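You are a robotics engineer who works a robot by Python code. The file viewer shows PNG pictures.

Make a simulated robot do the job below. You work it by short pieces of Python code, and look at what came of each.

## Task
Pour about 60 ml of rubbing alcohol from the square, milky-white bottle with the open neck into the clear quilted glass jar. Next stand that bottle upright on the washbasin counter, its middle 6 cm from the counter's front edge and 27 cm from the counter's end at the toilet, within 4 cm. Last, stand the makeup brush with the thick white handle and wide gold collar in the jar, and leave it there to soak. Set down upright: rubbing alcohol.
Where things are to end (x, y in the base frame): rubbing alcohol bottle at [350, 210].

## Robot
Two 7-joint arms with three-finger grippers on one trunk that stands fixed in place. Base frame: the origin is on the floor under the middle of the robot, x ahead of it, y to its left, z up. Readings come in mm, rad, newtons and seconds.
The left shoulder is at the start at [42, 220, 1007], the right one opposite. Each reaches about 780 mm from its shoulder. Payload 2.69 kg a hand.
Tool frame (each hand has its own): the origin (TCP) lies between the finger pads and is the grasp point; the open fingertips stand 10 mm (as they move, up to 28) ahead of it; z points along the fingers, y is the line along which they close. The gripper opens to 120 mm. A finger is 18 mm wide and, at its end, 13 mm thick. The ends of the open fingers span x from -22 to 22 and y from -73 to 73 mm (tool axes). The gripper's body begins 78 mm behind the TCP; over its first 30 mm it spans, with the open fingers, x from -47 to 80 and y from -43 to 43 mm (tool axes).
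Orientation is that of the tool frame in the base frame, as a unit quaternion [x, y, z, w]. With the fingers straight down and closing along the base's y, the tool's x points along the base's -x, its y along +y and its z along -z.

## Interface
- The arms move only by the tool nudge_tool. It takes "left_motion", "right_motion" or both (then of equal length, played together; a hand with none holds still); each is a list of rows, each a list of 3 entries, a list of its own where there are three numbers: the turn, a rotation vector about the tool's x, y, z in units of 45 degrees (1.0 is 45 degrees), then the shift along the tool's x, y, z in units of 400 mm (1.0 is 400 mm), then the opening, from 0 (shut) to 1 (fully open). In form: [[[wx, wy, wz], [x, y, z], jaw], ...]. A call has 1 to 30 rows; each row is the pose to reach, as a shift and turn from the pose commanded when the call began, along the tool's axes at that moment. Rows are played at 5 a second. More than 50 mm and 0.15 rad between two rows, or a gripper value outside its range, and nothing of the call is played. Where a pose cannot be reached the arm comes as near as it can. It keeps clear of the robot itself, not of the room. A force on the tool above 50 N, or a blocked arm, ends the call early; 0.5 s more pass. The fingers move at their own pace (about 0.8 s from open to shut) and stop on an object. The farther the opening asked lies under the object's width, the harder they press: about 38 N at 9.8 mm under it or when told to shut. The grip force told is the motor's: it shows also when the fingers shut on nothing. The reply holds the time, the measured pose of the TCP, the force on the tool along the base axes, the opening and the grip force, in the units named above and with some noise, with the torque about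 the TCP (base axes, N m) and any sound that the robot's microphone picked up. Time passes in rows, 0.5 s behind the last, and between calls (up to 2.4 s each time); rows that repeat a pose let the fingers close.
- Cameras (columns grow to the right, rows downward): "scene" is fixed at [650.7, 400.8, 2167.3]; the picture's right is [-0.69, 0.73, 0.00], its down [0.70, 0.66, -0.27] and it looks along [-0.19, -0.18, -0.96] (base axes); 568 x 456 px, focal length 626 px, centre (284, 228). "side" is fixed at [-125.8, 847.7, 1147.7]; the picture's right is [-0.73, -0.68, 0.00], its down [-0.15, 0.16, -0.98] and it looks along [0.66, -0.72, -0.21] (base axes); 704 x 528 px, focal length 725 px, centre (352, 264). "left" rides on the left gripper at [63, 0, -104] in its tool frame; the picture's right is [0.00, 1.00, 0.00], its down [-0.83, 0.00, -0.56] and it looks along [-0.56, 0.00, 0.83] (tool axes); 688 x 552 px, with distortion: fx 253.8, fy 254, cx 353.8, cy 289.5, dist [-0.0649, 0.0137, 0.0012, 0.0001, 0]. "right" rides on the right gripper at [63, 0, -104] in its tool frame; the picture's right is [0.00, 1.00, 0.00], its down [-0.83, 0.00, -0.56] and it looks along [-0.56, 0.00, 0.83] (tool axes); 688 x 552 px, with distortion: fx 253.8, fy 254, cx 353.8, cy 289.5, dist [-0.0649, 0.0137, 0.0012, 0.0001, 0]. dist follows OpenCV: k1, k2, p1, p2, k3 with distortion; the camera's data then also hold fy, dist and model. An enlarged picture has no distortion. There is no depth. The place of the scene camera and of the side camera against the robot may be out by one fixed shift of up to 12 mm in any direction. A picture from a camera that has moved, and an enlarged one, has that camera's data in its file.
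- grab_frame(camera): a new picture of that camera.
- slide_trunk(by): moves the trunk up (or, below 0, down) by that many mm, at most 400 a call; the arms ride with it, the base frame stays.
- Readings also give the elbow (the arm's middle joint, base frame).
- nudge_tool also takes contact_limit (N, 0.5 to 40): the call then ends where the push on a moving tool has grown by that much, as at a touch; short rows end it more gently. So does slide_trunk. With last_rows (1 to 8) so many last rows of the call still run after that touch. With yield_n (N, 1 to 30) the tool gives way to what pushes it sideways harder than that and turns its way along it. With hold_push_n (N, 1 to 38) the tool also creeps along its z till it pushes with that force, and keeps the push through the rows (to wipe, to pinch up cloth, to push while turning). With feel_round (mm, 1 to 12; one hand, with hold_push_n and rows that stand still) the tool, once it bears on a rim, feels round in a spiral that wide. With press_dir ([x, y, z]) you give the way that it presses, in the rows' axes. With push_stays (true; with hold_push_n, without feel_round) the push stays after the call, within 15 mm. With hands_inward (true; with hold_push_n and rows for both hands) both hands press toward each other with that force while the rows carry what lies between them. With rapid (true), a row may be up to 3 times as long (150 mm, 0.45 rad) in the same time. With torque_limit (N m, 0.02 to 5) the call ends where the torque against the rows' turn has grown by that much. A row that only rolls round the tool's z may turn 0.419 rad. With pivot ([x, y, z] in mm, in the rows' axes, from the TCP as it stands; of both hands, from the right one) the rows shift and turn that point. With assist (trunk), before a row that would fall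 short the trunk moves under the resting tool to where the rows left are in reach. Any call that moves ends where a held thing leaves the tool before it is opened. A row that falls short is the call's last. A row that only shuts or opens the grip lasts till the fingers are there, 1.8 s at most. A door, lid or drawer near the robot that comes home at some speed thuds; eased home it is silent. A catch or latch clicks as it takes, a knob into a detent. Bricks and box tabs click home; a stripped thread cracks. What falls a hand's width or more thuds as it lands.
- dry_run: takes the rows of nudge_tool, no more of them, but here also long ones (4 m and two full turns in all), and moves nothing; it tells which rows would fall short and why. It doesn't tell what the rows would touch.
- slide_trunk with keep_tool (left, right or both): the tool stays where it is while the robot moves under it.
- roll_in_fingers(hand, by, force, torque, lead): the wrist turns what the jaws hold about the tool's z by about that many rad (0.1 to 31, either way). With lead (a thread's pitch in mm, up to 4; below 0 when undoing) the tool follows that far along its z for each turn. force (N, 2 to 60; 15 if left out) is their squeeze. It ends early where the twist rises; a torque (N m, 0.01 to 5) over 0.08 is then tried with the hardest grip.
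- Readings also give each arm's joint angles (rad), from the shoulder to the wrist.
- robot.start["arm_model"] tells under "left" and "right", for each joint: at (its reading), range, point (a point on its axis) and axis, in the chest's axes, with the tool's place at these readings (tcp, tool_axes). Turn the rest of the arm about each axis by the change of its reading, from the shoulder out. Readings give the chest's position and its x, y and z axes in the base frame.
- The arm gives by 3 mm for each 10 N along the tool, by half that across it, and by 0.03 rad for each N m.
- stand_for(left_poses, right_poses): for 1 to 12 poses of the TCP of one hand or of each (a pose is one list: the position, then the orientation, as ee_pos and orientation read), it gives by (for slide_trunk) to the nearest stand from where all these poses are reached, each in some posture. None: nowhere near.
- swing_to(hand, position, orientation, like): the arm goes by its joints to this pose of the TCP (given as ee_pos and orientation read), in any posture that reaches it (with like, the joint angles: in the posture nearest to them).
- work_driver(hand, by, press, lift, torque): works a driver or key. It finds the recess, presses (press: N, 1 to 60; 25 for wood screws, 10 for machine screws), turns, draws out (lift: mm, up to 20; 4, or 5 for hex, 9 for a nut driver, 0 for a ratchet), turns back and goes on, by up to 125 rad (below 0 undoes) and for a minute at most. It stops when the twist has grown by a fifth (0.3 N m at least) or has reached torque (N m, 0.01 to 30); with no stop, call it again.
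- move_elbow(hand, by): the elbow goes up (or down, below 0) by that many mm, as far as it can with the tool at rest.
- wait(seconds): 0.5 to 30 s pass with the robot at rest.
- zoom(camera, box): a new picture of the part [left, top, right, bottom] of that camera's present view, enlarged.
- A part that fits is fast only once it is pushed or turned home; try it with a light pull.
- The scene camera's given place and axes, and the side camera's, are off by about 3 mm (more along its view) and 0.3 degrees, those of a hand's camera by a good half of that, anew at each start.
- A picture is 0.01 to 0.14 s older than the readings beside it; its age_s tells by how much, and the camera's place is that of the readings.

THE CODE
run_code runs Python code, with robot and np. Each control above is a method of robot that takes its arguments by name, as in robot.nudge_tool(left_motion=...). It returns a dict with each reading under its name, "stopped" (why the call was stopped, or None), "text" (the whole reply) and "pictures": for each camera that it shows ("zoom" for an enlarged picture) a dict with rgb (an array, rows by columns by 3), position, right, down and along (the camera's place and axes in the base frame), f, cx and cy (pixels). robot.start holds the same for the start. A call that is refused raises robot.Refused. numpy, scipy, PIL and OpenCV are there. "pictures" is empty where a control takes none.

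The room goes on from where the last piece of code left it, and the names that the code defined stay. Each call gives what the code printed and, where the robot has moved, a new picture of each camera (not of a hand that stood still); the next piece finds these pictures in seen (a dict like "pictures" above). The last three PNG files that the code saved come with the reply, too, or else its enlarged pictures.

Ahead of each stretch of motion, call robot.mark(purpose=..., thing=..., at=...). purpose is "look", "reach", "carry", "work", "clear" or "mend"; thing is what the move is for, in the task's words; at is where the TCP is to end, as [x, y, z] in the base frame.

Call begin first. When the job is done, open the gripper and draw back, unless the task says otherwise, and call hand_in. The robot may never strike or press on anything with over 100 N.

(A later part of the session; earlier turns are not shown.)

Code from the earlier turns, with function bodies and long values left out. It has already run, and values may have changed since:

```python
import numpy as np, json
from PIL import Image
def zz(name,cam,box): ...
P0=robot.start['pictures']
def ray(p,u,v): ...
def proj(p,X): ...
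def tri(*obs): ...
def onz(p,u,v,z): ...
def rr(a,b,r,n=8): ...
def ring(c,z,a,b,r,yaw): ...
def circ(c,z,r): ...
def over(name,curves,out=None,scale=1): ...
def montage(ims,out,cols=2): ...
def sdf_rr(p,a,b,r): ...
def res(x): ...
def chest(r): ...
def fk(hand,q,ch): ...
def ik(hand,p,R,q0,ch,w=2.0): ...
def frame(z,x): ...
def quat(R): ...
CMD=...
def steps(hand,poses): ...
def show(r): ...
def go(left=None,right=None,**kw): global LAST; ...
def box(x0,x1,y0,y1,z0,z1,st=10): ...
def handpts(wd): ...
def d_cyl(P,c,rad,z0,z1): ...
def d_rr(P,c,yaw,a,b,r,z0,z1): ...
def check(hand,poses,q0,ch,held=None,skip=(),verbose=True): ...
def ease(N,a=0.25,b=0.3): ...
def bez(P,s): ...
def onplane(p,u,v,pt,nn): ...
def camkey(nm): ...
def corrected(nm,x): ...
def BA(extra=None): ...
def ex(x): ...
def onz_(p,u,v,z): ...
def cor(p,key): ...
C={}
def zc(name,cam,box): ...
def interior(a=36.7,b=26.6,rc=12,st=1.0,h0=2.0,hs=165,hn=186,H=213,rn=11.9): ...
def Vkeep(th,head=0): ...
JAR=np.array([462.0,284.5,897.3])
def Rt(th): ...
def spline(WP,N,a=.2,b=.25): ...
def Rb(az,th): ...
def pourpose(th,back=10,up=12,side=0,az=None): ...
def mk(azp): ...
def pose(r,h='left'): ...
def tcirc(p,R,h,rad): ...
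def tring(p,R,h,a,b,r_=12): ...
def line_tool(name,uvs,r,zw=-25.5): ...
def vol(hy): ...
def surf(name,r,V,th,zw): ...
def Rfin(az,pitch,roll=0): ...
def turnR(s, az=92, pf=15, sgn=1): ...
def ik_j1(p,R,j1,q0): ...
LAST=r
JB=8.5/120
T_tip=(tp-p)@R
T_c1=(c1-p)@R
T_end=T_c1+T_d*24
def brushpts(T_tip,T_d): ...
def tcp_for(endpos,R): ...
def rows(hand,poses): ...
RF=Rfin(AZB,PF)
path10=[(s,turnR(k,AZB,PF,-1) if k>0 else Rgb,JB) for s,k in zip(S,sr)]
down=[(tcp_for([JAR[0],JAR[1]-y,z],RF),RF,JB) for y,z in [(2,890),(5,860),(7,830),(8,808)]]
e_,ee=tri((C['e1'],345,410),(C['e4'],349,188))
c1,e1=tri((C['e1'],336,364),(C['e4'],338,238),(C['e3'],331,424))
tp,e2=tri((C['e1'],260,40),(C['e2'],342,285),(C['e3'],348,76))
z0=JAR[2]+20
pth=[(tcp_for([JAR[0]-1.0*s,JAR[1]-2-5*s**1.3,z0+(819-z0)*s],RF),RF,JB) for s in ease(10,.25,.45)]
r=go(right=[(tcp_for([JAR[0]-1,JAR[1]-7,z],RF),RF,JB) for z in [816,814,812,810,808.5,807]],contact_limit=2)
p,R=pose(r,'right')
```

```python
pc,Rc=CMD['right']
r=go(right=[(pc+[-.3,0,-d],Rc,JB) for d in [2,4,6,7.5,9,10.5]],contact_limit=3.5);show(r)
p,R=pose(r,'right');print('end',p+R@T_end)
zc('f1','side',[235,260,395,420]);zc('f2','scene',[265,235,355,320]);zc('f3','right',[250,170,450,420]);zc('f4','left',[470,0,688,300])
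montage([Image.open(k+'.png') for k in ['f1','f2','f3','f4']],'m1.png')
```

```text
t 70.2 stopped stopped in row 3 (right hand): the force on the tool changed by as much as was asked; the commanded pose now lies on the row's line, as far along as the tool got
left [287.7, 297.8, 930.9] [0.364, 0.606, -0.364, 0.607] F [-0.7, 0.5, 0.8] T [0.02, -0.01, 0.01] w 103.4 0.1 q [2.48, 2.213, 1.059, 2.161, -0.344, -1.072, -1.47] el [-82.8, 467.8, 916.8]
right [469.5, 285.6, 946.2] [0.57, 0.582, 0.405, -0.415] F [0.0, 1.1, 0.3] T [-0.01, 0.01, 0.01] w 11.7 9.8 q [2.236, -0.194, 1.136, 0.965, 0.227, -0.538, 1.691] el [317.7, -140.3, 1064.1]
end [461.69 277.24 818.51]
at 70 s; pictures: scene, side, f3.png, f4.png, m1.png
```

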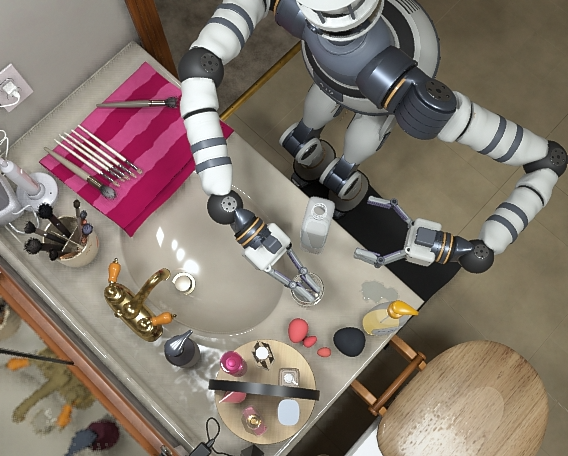

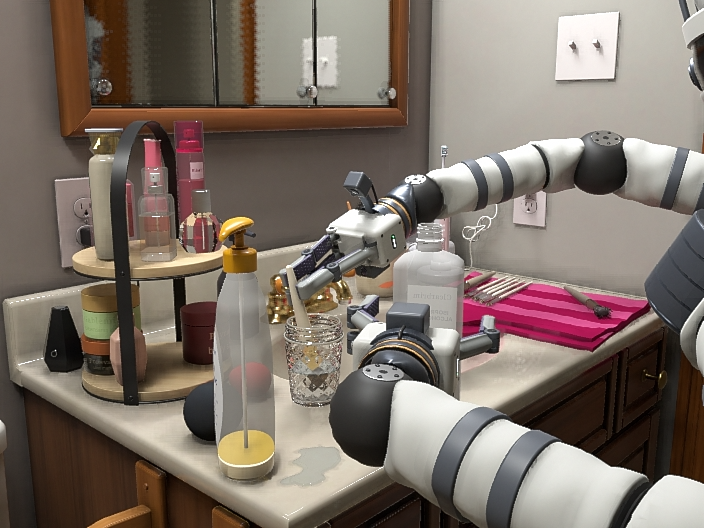

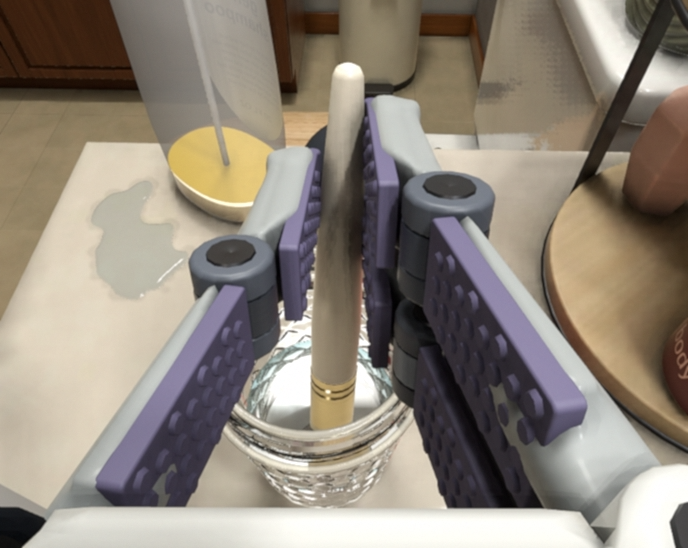

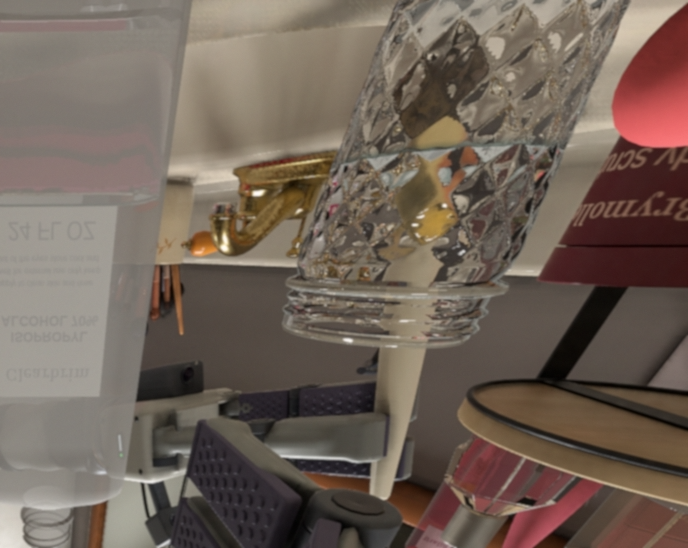

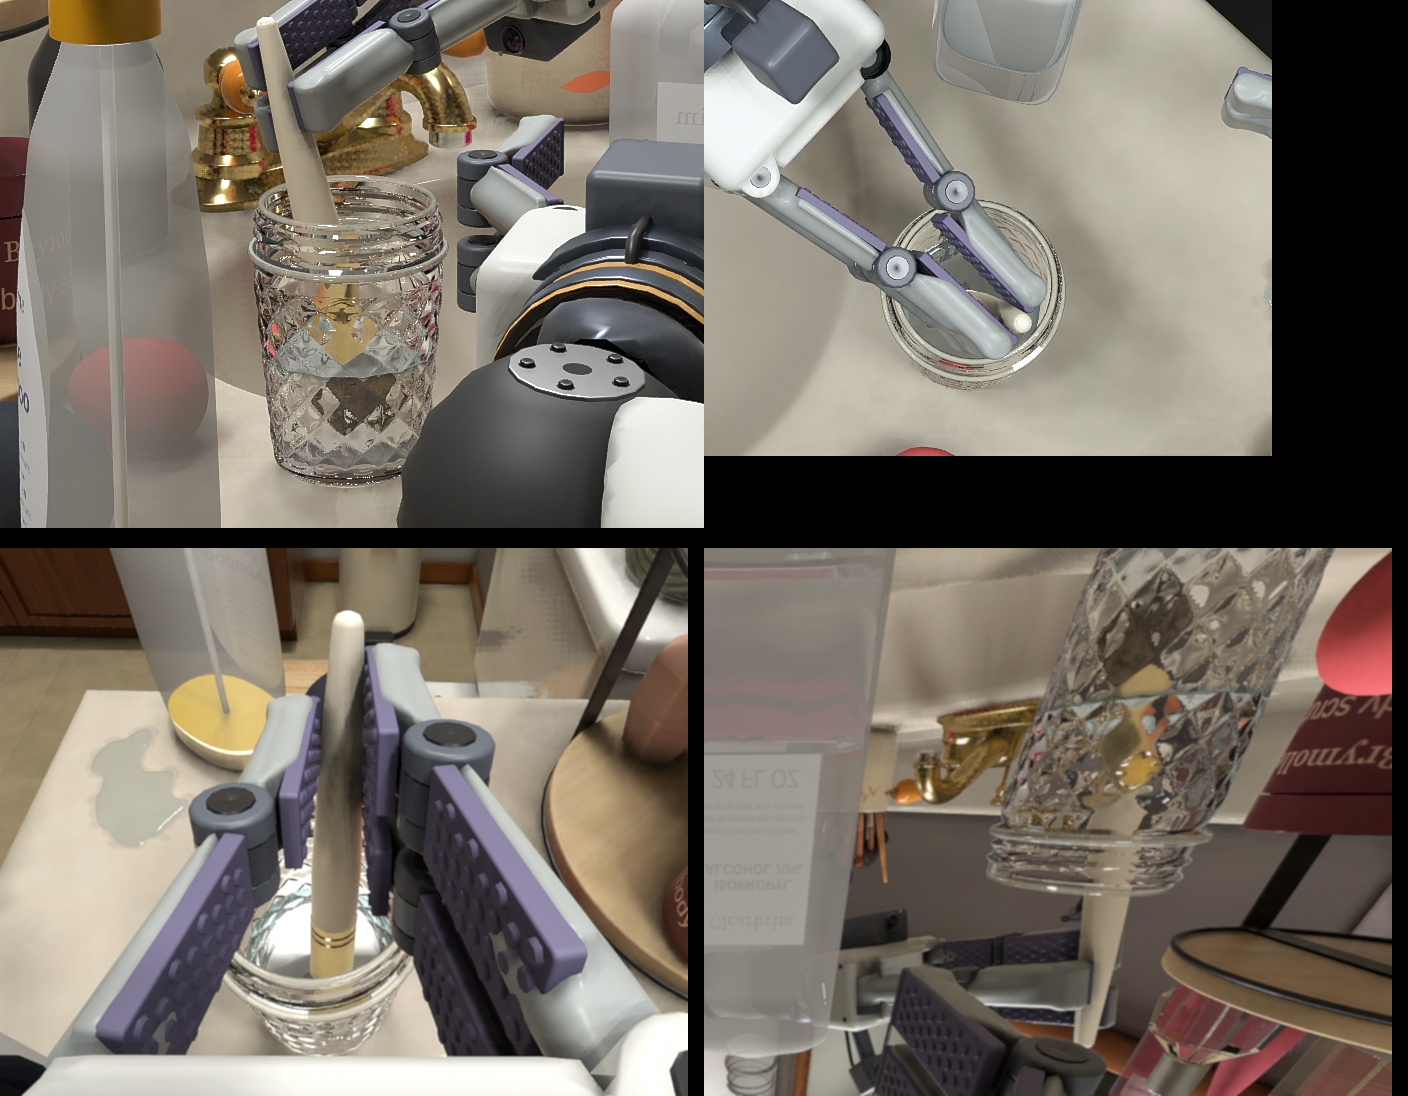

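```python
pc,Rc=CMD['right'];zt=Rc[:,2]
END=pc-135*zt+[0,0,45]
pth=[(pc,Rc,15/120),(pc,Rc,22/120),(pc,Rc,32/120),(pc,Rc,40/120)]+[(bez([pc,pc-65*zt+[0,0,4],END],s),Rc,(40+15*s)/120) for s in ease(9,.35,.35)]
d=robot.dry_run(right_motion=rows('right',pth))['text'];print(d)
check('right',pth[3::3],LAST['right_joint angles'],chest(LAST))
if 'every row' in d:
    robot.mark(purpose='clear',thing='makeup brush with the thick white handle and gold collar',at=END.round().tolist())
    r=go(right=pth);show(r);print([l for l in r['text'].split('\n') if 'sound' in l.lower()])
zc('k1','side',[235,215,475,420]);zc('k2','scene',[255,180,435,400]);zc('k3','right',[230,150,470,400]);zc('k4','left',[470,0,688,300])
montage([Image.open(k+'.png') for k in ['k1','k2','k3','k4']],'m1.png')
```

```text
every row is in reach
0 [470. 286. 946.] [ 2.23 -0.19  1.14  0.96  0.23 -0.55  1.69] e0.0 [ 318. -138. 1065.] {'jar': (23, 100), 'bottle': (33, 52)}
1 [470. 250. 964.] [ 2.3  -0.06  1.15  1.12  0.23 -0.53  1.69] e0.0 [ 321. -176. 1084.] {'jar': (41, 140), 'bottle': (32, 82)}
2 [ 472.  195. 1003.] [ 2.4   0.11  1.14  1.27  0.23 -0.58  1.72] e0.0 [ 314. -226. 1114.] {'bottle': (38, 138)}
3 [ 472.  158. 1035.] [ 2.48  0.21  1.12  1.32  0.23 -0.64  1.76] e0.0 [ 302. -255. 1135.] {}
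t 73.9 stopped None
left [287.7, 297.8, 930.9] [0.364, 0.606, -0.364, 0.606] F [-0.4, -0.2, 0.2] T [-0.03, 0.0, 0.0] w 103.4 0.0 q [2.48, 2.213, 1.059, 2.161, -0.344, -1.072, -1.47] el [-82.8, 467.8, 916.8]
right [471.8, 156.3, 1034.9] [0.57, 0.581, 0.408, -0.413] F [-1.2, 0.7, 0.5] T [0.0, -0.05, -0.03] w 58.3 0.0 q [2.491, 0.209, 1.11, 1.337, 0.255, -0.634, 1.731] el [302.8, -255.1, 1137.3]
[]
at 74 s; pictures: scene, right, side, k3.png, k4.png, m1.png
```

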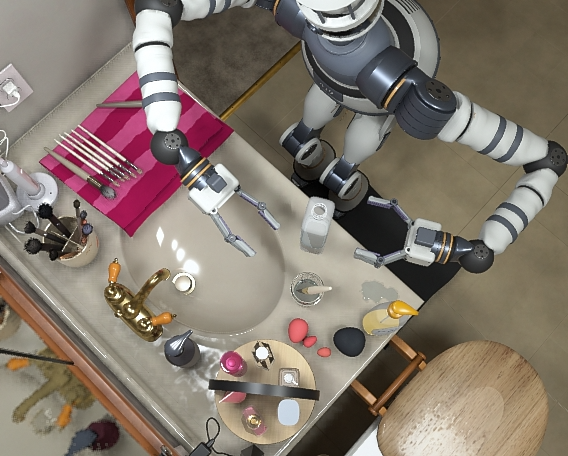

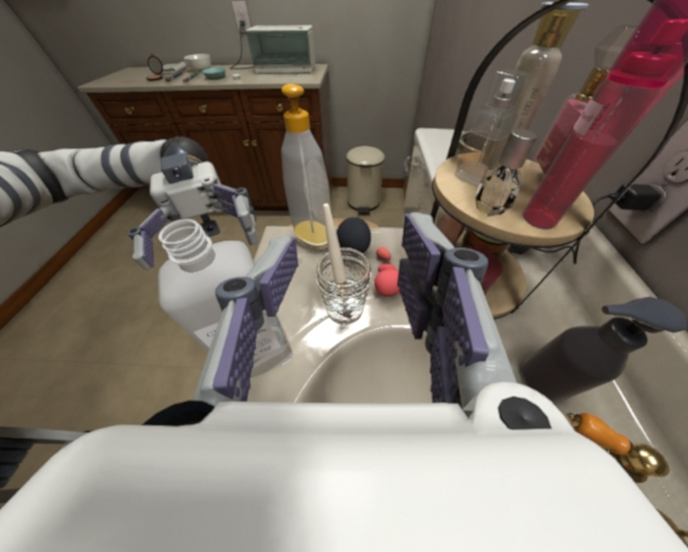

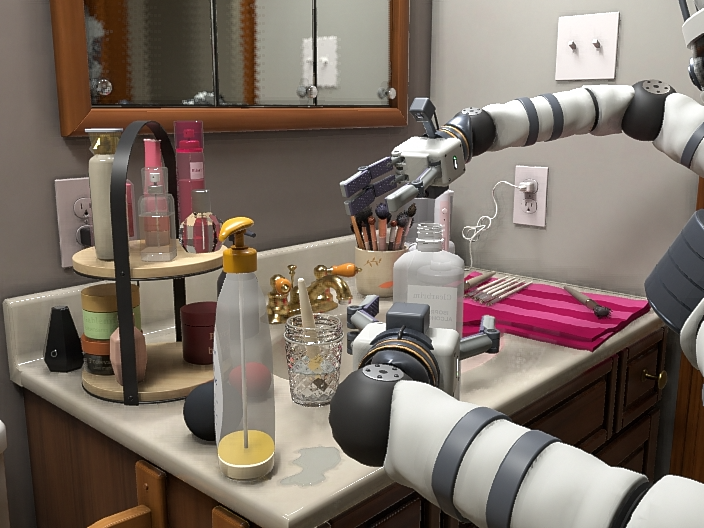

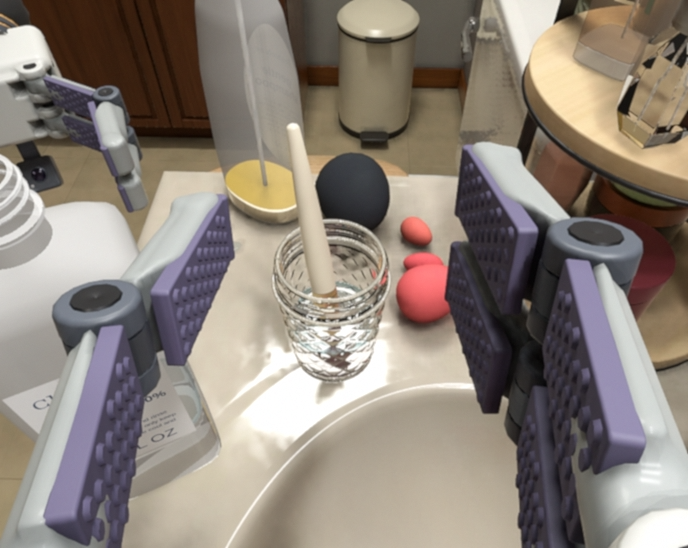

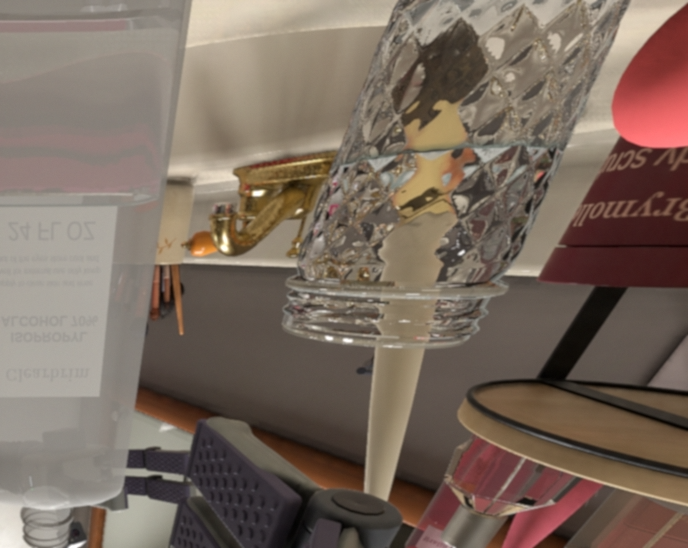

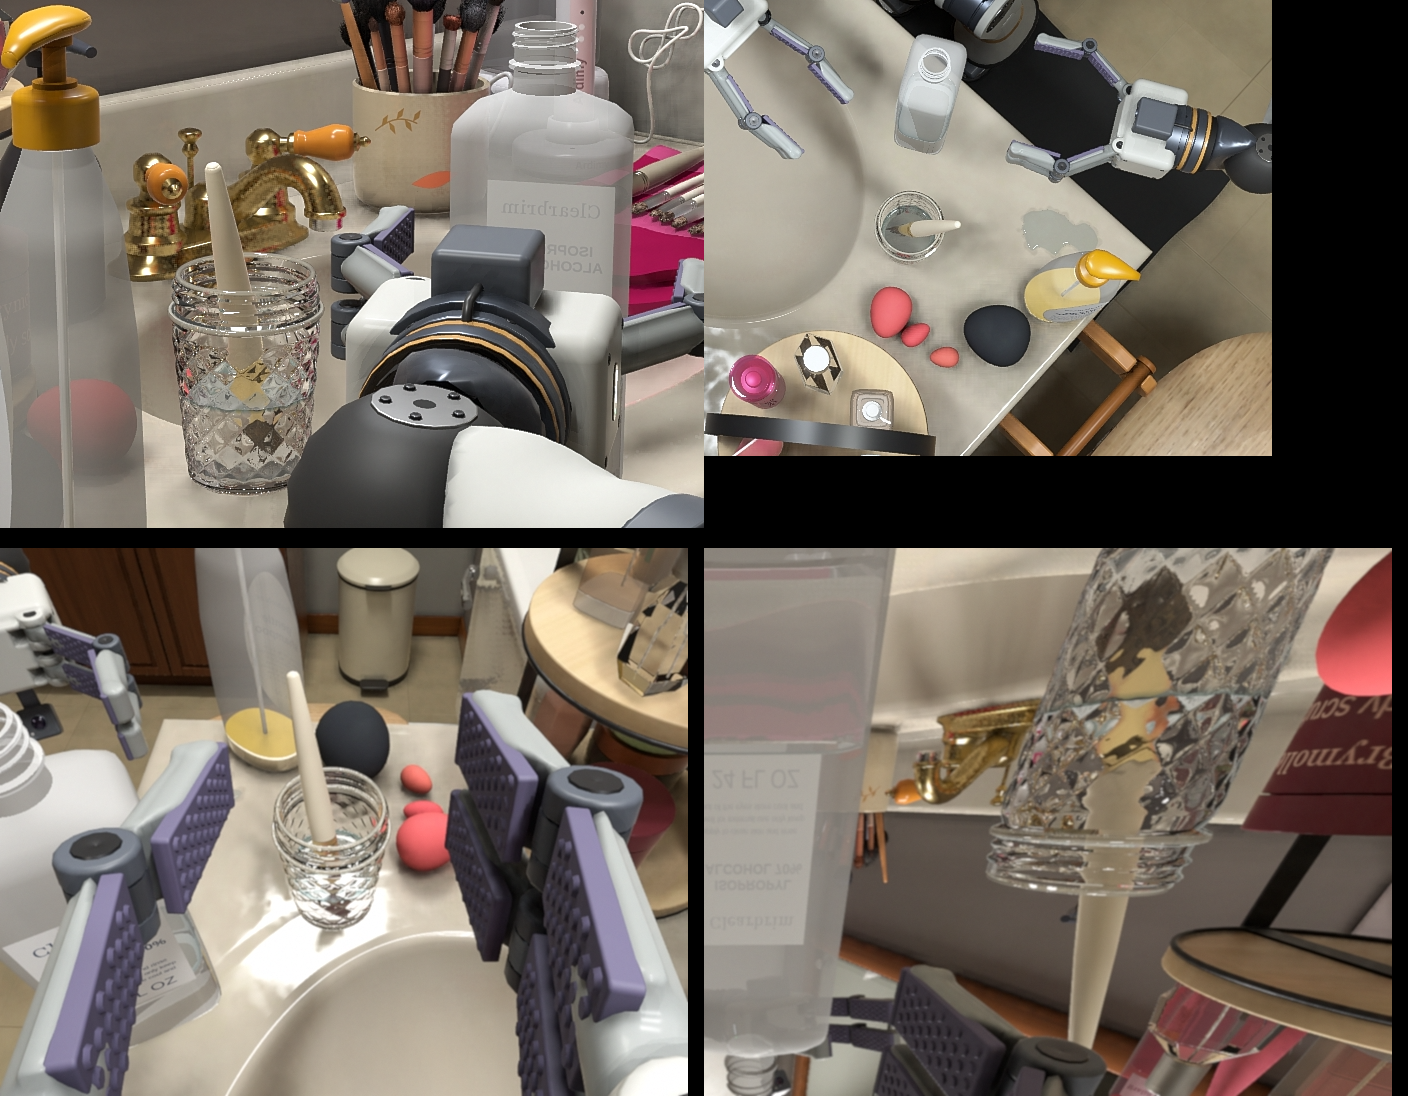

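```python
m,e=tri((C['k1'],546,27),(C['k2'],231,66));print('bottle mouth',m,e)
corner=tri((C['s6'],346,505),(C['l1'],562,101),(C['t1'],469,138))[0];print('corner',corner,'from front',m[0]-corner[0],'from end',corner[1]-m[1])
print('brush tip',tri((C['k1'],213,168),(C['k2'],253,225),(C['k3'],294,129)))
print('jar rim',tri((C['k1'],246,276),(C['k2'],206,224)))
a=robot.grab_frame(camera='scene')['pictures']['scene']['rgb'];b=robot.grab_frame(camera='side')['pictures']['side']['rgb']
montage([Image.fromarray(P0['scene']['rgb']),Image.fromarray(a),Image.fromarray(P0['side']['rgb']),Image.fromarray(b)],'m1.png')
```

```text
bottle mouth [ 353.1  210.5 1014.1] [1.7, 1.7]
corner [291.5 481.3 800. ] from front 61.60000000000002 from end 270.8
brush tip (array([438.9, 323. , 957.3]), [1.3, 1.3, 2.3])
jar rim (array([460.7, 284.6, 897.3]), [0.0, 0.0])
at 74 s; pictures: m1.png
```

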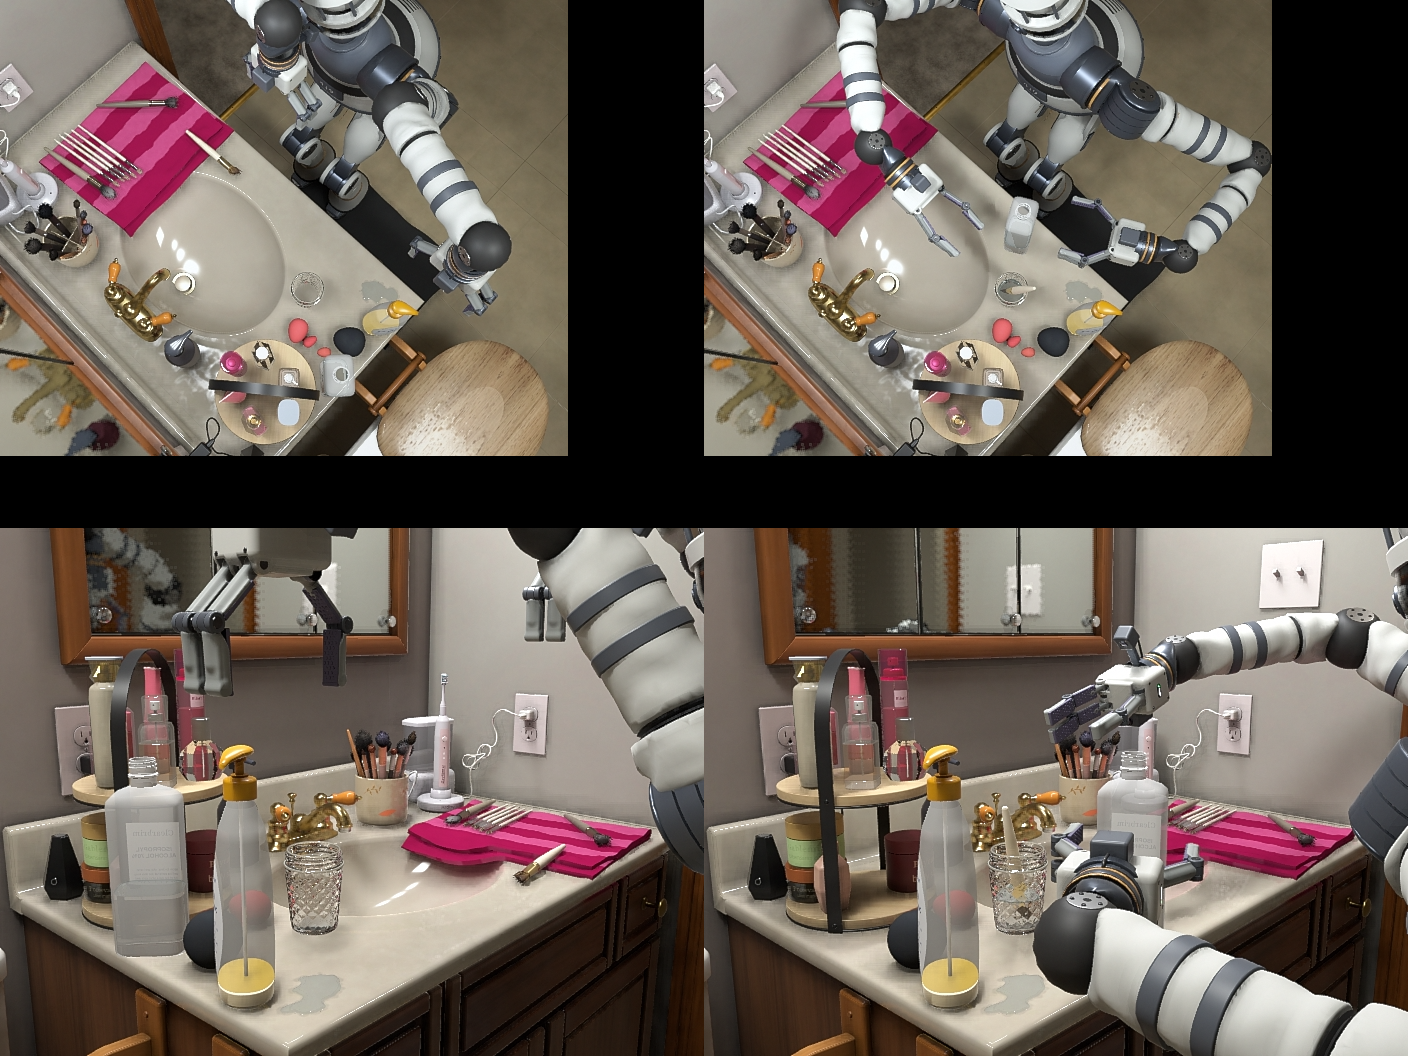

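Request:
hand_in()

```text
Handed in.
```

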